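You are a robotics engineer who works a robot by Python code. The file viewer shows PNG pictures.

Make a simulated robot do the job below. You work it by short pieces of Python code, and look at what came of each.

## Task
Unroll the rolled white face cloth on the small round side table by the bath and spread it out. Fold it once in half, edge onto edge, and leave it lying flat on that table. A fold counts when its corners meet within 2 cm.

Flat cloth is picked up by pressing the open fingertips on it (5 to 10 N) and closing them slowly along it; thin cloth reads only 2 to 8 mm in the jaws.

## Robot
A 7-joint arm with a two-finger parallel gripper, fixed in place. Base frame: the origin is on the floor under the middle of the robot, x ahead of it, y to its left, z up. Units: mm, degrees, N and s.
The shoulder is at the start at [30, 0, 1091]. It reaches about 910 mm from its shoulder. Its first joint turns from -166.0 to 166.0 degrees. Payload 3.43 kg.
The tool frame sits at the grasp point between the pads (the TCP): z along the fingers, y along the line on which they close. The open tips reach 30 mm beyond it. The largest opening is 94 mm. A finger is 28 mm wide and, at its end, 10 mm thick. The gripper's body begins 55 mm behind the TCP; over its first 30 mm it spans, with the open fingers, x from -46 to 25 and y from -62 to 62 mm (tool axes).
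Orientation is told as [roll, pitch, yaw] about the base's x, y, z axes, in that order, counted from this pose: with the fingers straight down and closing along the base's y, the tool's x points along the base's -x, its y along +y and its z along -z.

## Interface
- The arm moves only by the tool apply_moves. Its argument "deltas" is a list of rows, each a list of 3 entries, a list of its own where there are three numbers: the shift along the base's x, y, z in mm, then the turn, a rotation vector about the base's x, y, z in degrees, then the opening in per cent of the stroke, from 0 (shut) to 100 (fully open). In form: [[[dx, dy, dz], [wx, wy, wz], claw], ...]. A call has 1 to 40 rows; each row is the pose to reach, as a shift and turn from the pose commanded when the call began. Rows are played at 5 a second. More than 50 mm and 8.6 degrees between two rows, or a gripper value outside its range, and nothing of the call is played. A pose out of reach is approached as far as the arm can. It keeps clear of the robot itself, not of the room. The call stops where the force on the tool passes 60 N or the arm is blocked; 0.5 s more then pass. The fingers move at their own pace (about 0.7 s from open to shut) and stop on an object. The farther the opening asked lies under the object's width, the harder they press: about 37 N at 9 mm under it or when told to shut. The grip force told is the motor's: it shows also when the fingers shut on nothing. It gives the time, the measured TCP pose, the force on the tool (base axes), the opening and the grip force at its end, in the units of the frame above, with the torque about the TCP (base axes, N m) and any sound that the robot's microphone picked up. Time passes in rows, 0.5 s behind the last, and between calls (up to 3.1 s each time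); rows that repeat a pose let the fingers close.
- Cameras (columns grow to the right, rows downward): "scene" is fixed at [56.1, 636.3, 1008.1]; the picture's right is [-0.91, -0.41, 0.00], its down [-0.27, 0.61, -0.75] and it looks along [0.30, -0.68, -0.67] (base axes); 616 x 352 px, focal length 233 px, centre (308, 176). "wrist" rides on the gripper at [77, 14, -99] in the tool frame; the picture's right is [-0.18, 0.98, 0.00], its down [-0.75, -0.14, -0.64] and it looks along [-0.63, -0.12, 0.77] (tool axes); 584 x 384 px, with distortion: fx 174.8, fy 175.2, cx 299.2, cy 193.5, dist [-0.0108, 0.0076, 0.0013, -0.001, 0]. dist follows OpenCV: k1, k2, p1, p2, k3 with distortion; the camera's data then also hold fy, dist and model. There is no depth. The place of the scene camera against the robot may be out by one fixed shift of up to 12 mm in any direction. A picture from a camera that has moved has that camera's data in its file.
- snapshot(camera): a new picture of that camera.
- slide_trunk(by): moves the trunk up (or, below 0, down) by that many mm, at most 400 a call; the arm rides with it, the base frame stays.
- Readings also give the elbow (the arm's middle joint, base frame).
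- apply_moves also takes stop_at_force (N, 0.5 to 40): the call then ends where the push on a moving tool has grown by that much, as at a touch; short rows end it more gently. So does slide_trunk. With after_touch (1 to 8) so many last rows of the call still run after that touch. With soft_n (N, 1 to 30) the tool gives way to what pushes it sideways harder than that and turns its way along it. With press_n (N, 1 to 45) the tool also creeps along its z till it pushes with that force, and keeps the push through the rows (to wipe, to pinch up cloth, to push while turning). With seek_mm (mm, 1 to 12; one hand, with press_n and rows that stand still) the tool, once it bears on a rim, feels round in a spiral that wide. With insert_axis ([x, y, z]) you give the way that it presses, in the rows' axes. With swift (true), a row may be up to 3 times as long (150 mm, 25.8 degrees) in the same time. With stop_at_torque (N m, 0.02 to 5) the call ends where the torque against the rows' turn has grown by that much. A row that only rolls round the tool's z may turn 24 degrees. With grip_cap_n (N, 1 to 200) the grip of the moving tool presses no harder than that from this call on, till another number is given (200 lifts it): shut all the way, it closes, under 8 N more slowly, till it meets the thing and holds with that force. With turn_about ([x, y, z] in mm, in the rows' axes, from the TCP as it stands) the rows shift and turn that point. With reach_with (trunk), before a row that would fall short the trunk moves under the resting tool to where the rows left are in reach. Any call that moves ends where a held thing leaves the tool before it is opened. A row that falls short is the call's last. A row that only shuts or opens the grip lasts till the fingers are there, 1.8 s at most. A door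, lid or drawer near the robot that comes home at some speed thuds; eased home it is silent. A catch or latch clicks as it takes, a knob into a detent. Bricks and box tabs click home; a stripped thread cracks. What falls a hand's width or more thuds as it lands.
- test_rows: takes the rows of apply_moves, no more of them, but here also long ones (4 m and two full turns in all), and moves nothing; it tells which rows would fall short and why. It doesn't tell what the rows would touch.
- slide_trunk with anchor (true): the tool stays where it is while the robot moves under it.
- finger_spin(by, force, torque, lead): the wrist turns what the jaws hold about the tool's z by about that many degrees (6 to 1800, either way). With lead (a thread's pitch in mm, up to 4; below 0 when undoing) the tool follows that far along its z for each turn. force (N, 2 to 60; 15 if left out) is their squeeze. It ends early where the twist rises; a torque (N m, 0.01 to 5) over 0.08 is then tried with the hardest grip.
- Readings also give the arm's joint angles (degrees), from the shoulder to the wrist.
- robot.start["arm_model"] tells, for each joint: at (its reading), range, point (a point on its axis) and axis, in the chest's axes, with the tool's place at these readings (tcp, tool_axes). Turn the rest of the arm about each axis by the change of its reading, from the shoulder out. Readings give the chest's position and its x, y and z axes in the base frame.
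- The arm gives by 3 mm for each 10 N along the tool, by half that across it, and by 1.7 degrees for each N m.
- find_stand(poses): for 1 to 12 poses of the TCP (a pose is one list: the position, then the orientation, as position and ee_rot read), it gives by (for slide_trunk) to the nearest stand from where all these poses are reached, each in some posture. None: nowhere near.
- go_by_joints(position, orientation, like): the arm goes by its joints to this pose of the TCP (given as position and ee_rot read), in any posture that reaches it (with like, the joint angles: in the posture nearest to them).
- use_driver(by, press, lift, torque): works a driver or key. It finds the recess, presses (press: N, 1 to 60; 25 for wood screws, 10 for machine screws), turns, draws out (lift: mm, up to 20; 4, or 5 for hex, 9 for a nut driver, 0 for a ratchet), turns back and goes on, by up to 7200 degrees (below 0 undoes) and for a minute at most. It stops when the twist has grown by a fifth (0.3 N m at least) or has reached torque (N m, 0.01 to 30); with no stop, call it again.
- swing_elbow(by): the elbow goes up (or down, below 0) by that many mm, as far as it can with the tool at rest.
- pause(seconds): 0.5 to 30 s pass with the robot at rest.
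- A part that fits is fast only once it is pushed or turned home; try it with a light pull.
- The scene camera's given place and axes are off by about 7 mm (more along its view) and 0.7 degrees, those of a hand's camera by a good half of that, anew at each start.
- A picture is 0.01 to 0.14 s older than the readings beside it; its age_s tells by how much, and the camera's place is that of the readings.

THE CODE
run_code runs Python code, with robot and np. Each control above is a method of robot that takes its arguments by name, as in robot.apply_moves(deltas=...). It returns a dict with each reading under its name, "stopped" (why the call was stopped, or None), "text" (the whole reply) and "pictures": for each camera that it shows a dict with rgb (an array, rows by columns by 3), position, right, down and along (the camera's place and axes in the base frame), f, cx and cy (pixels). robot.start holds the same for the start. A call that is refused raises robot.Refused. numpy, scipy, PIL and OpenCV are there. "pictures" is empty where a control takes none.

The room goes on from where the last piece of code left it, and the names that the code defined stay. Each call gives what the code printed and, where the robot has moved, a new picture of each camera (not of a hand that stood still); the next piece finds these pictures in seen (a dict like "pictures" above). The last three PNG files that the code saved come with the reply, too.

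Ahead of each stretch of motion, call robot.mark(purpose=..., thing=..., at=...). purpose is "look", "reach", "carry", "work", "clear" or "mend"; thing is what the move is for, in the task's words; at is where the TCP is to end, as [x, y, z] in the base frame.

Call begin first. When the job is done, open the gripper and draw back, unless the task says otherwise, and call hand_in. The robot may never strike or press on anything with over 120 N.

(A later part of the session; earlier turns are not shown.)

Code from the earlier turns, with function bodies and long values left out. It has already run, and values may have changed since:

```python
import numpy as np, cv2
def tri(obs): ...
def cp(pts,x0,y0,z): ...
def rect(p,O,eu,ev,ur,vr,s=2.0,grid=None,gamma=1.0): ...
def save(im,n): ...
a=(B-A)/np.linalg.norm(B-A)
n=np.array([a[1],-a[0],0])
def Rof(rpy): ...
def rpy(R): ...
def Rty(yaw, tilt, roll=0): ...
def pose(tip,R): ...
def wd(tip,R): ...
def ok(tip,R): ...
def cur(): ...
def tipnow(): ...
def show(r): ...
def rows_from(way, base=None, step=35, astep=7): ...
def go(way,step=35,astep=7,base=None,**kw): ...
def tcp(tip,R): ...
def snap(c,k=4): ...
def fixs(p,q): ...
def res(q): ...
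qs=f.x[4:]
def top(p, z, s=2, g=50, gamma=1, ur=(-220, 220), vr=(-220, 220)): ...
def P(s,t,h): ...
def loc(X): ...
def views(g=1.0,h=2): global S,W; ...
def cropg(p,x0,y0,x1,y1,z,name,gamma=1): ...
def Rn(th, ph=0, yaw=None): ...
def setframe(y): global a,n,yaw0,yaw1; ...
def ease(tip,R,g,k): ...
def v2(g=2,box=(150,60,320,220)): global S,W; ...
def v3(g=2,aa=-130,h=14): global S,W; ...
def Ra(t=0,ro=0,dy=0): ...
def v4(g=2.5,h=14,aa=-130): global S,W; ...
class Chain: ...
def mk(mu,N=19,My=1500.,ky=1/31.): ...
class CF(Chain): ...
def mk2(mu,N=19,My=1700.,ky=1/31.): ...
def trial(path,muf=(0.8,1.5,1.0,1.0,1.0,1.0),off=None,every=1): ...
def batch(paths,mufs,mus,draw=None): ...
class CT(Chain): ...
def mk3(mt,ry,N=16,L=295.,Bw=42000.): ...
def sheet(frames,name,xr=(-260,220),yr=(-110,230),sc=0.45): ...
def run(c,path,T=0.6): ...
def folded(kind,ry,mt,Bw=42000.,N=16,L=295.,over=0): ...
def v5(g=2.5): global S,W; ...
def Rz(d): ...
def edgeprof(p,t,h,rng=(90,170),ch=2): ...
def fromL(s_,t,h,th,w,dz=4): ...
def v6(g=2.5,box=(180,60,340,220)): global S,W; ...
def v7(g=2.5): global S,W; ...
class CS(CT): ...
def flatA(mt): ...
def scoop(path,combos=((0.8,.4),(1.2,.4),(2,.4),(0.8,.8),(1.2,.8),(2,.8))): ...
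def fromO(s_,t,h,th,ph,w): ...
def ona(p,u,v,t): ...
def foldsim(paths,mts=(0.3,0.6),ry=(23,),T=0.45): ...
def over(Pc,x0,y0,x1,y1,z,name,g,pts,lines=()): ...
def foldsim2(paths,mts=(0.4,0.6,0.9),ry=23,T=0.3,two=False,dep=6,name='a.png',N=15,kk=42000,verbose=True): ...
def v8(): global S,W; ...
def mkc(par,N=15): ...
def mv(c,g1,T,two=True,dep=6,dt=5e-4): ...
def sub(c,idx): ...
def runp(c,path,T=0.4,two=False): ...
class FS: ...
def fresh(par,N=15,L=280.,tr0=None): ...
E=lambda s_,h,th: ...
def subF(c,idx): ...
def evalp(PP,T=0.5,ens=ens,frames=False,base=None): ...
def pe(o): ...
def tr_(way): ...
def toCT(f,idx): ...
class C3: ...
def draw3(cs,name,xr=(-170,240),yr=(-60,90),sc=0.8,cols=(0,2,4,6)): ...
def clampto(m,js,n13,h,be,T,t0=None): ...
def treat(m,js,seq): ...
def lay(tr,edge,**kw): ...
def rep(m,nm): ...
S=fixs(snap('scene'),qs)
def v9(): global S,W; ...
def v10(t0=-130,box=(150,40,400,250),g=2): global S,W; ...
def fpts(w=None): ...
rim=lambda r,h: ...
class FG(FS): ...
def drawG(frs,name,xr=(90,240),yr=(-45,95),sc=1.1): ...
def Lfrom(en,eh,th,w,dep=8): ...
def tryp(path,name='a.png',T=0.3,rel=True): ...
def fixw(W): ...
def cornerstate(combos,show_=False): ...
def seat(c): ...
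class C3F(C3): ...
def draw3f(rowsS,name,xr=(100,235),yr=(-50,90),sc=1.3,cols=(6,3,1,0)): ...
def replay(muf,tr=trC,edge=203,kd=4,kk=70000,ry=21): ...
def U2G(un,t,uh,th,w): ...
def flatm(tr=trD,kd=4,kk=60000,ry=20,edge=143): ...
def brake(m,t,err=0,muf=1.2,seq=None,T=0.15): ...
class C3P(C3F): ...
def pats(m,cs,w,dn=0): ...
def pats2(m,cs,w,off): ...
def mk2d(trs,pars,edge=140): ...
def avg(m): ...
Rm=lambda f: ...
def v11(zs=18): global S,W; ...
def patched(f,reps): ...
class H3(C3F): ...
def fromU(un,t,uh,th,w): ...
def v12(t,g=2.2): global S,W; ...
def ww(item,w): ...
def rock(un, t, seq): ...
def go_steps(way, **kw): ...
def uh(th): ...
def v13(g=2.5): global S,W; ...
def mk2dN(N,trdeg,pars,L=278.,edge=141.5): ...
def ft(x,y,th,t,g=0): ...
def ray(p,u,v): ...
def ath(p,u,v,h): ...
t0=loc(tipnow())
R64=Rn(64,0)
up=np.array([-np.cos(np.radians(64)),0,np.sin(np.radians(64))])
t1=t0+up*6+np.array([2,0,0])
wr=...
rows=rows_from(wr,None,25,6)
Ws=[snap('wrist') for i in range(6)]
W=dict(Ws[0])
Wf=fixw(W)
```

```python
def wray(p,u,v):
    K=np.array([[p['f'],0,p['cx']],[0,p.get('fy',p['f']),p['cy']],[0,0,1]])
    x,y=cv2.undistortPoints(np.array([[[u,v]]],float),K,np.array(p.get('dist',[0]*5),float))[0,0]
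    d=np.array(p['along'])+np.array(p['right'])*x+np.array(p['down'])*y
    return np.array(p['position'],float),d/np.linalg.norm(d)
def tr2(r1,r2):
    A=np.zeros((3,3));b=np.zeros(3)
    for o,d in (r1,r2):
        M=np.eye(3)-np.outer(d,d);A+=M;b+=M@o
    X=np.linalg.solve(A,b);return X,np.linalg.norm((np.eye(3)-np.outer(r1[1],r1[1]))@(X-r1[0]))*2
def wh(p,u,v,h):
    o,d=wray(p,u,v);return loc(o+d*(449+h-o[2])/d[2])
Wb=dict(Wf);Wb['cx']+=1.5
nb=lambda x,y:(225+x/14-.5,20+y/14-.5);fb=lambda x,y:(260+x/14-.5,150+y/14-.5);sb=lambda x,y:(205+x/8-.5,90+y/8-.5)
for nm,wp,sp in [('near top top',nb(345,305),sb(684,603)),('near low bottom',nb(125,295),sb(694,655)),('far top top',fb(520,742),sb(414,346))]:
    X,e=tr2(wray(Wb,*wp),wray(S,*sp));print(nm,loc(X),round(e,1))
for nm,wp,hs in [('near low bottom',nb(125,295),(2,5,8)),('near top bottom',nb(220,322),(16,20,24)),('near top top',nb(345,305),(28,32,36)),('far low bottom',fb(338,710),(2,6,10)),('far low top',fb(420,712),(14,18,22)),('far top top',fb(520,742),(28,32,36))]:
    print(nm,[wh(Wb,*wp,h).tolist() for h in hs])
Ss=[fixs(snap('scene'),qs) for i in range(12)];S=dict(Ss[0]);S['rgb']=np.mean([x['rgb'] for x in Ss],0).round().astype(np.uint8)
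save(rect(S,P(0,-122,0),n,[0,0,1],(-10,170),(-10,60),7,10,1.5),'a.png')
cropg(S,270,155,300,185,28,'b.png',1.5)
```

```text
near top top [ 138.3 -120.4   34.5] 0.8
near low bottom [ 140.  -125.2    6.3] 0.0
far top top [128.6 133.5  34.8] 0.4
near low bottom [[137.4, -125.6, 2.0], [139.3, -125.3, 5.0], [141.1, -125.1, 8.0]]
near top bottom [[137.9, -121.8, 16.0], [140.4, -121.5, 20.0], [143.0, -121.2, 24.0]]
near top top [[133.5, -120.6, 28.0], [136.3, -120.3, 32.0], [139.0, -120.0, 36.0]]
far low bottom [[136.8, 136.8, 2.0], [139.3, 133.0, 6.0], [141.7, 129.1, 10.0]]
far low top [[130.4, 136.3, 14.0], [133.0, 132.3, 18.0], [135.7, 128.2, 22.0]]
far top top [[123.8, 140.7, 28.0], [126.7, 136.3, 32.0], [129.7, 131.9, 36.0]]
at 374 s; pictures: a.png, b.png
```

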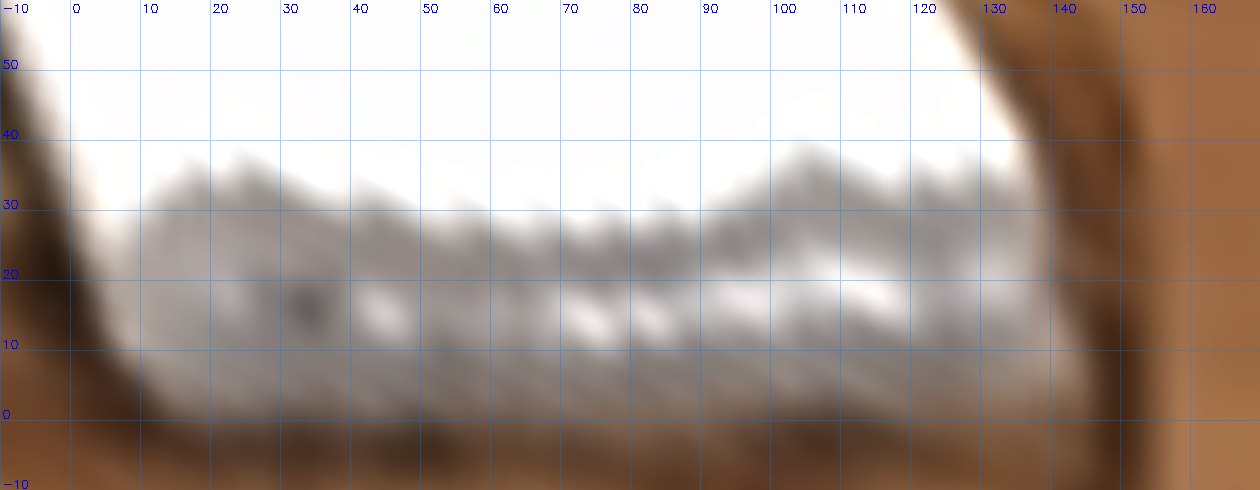

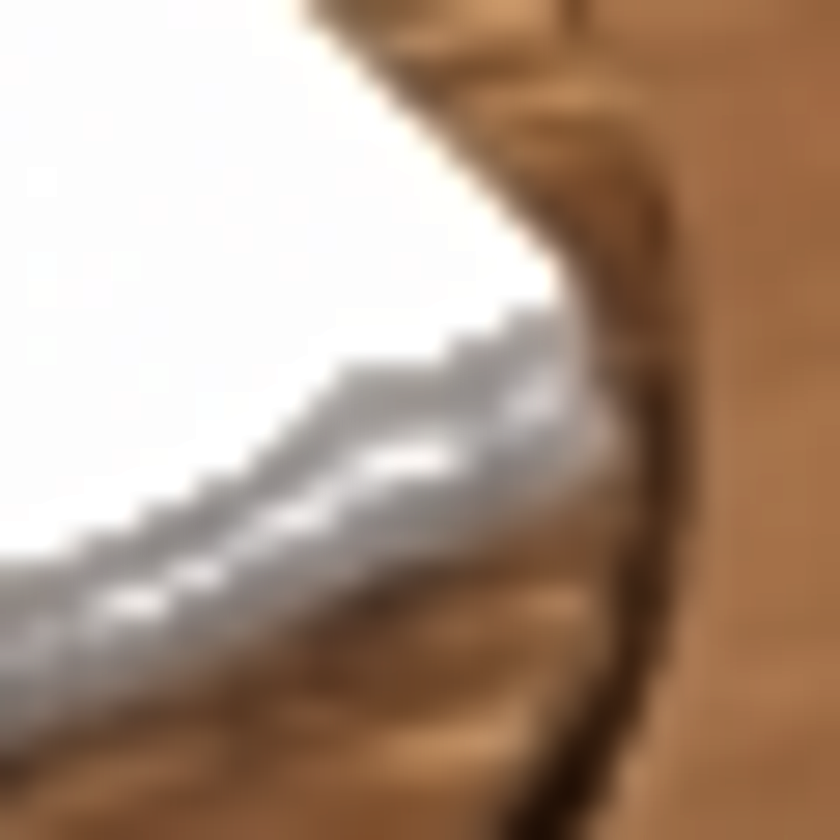

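```python
W0=W['rgb'].copy()
r=robot.pause(seconds=4)
Ws=[snap('wrist') for i in range(6)];W1=np.mean([x['rgb'] for x in Ws],0)
d=np.abs(W1-W0).mean(2)[15:215,225:345];print('wrist diff max/mean',d.max(),d.mean(),(d>25).sum())
Sn=snap('scene')['rgb'];S0=robot.start['pictures']['scene']['rgb']
save(cv2.resize(np.vstack([S0,Sn]),None,fx=1.7,fy=1.7,interpolation=cv2.INTER_CUBIC),'a.png')
save(cv2.resize(W1.round().astype(np.uint8)[0:230,180:400],None,fx=4,fy=4,interpolation=cv2.INTER_CUBIC),'b.png')
print(r['text'])
```

```text
wrist diff max/mean 78.44444444444444 2.0332754629629624 181
clock: 377.9
position: [381.8, -52.4, 619.6]
ee_rot: [46.1, -0.3, -31.9]
force: [-0.5, -0.6, 0.0]
mean force: [-0.06, 0.02, -0.08]
moment: [-0.02, 0.01, -0.01]
grip_width: 84.4
gripper_force: 0.0
joint angles: [73.6, 82.6, 38.6, 122.7, 49.2, 2.4, -76.8]
elbow: [157.5, -342.7, 1017.0]
trunk travel left (down, up): [-8.0, 582.0]
chest position: [0.3, -0.2, 997.9]
chest axes: [[1.0, 0.0, -0.0002], [0.0, 1.0, 0.0002], [0.0002, -0.0002, 1.0]]
at 378 s; pictures: scene, wrist, a.png, b.png
```

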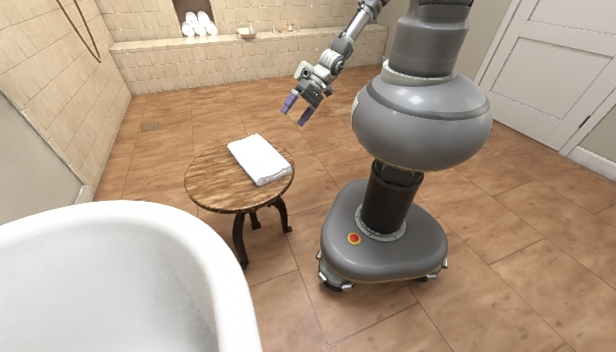

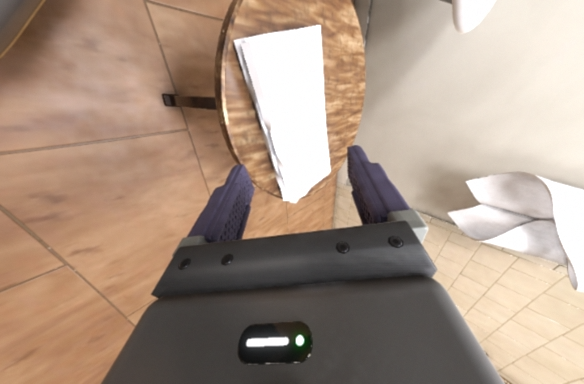

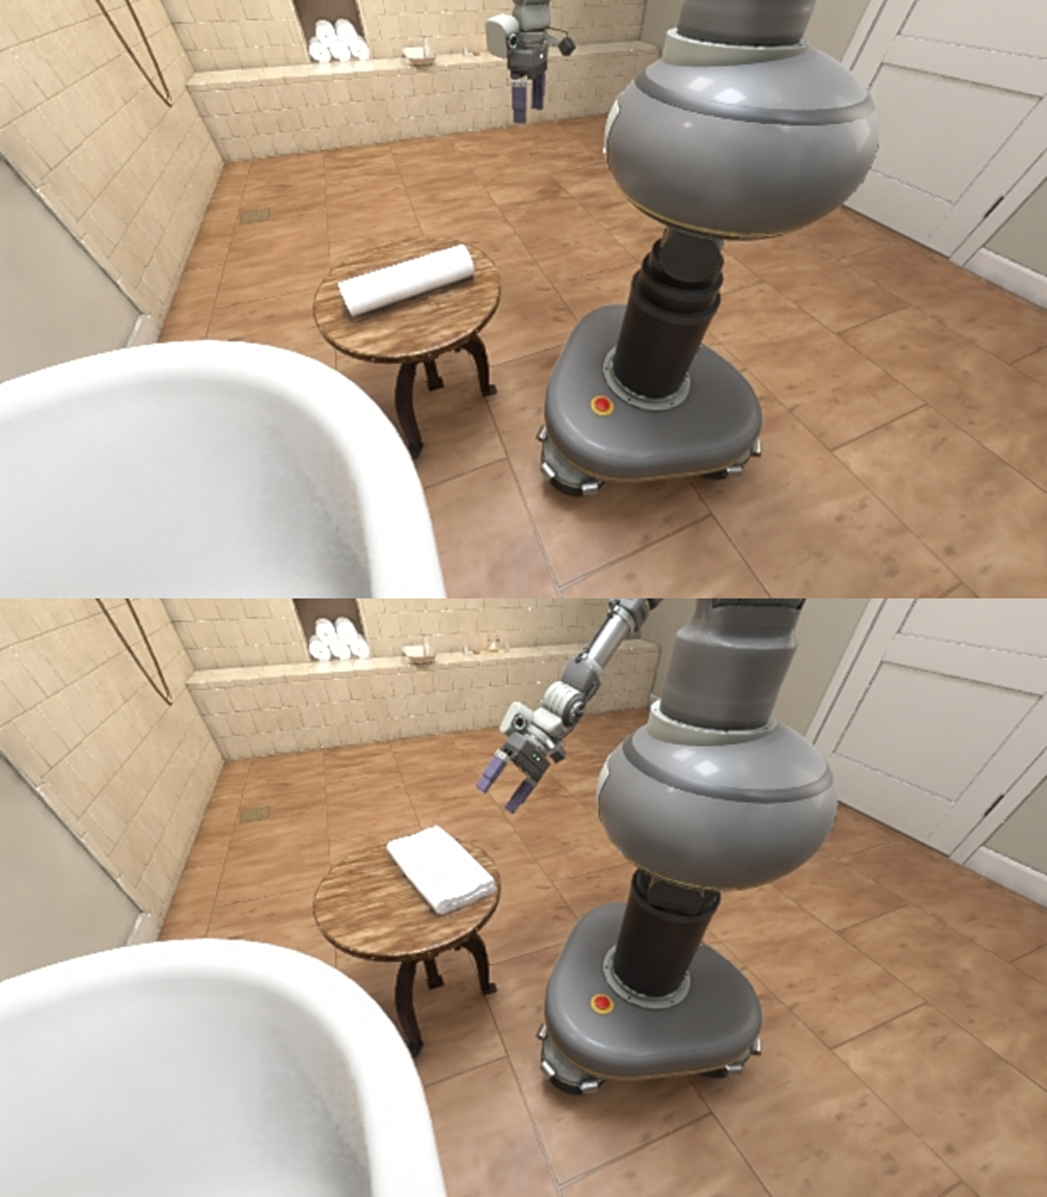

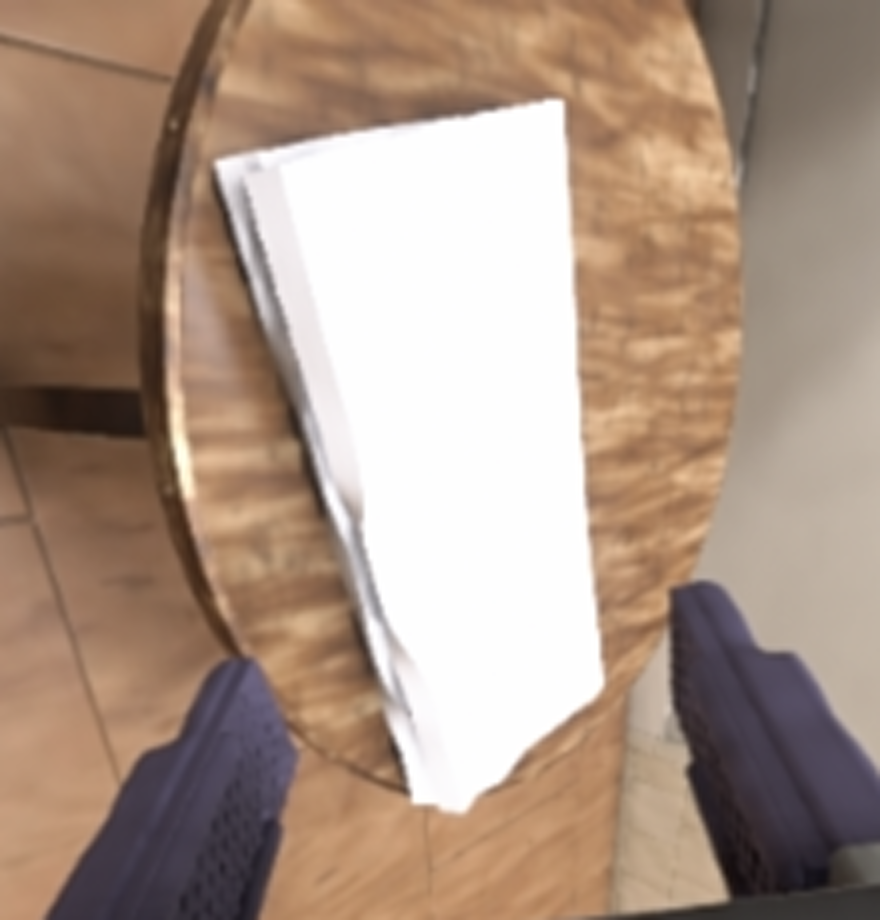

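```python
S2=np.mean([snap('scene')['rgb'] for i in range(12)],0)
d=np.abs(S2-S['rgb']).mean(2)[130:190,222:296];print('scene diff',d.max(),d.mean(),(d>20).sum())
```

```text
scene diff 1.5555555555555525 0.2984234234234237 0
at 378 s; pictures: none, as the robot has not moved
```

Request:
hand_in()

```text
Handed in.
```

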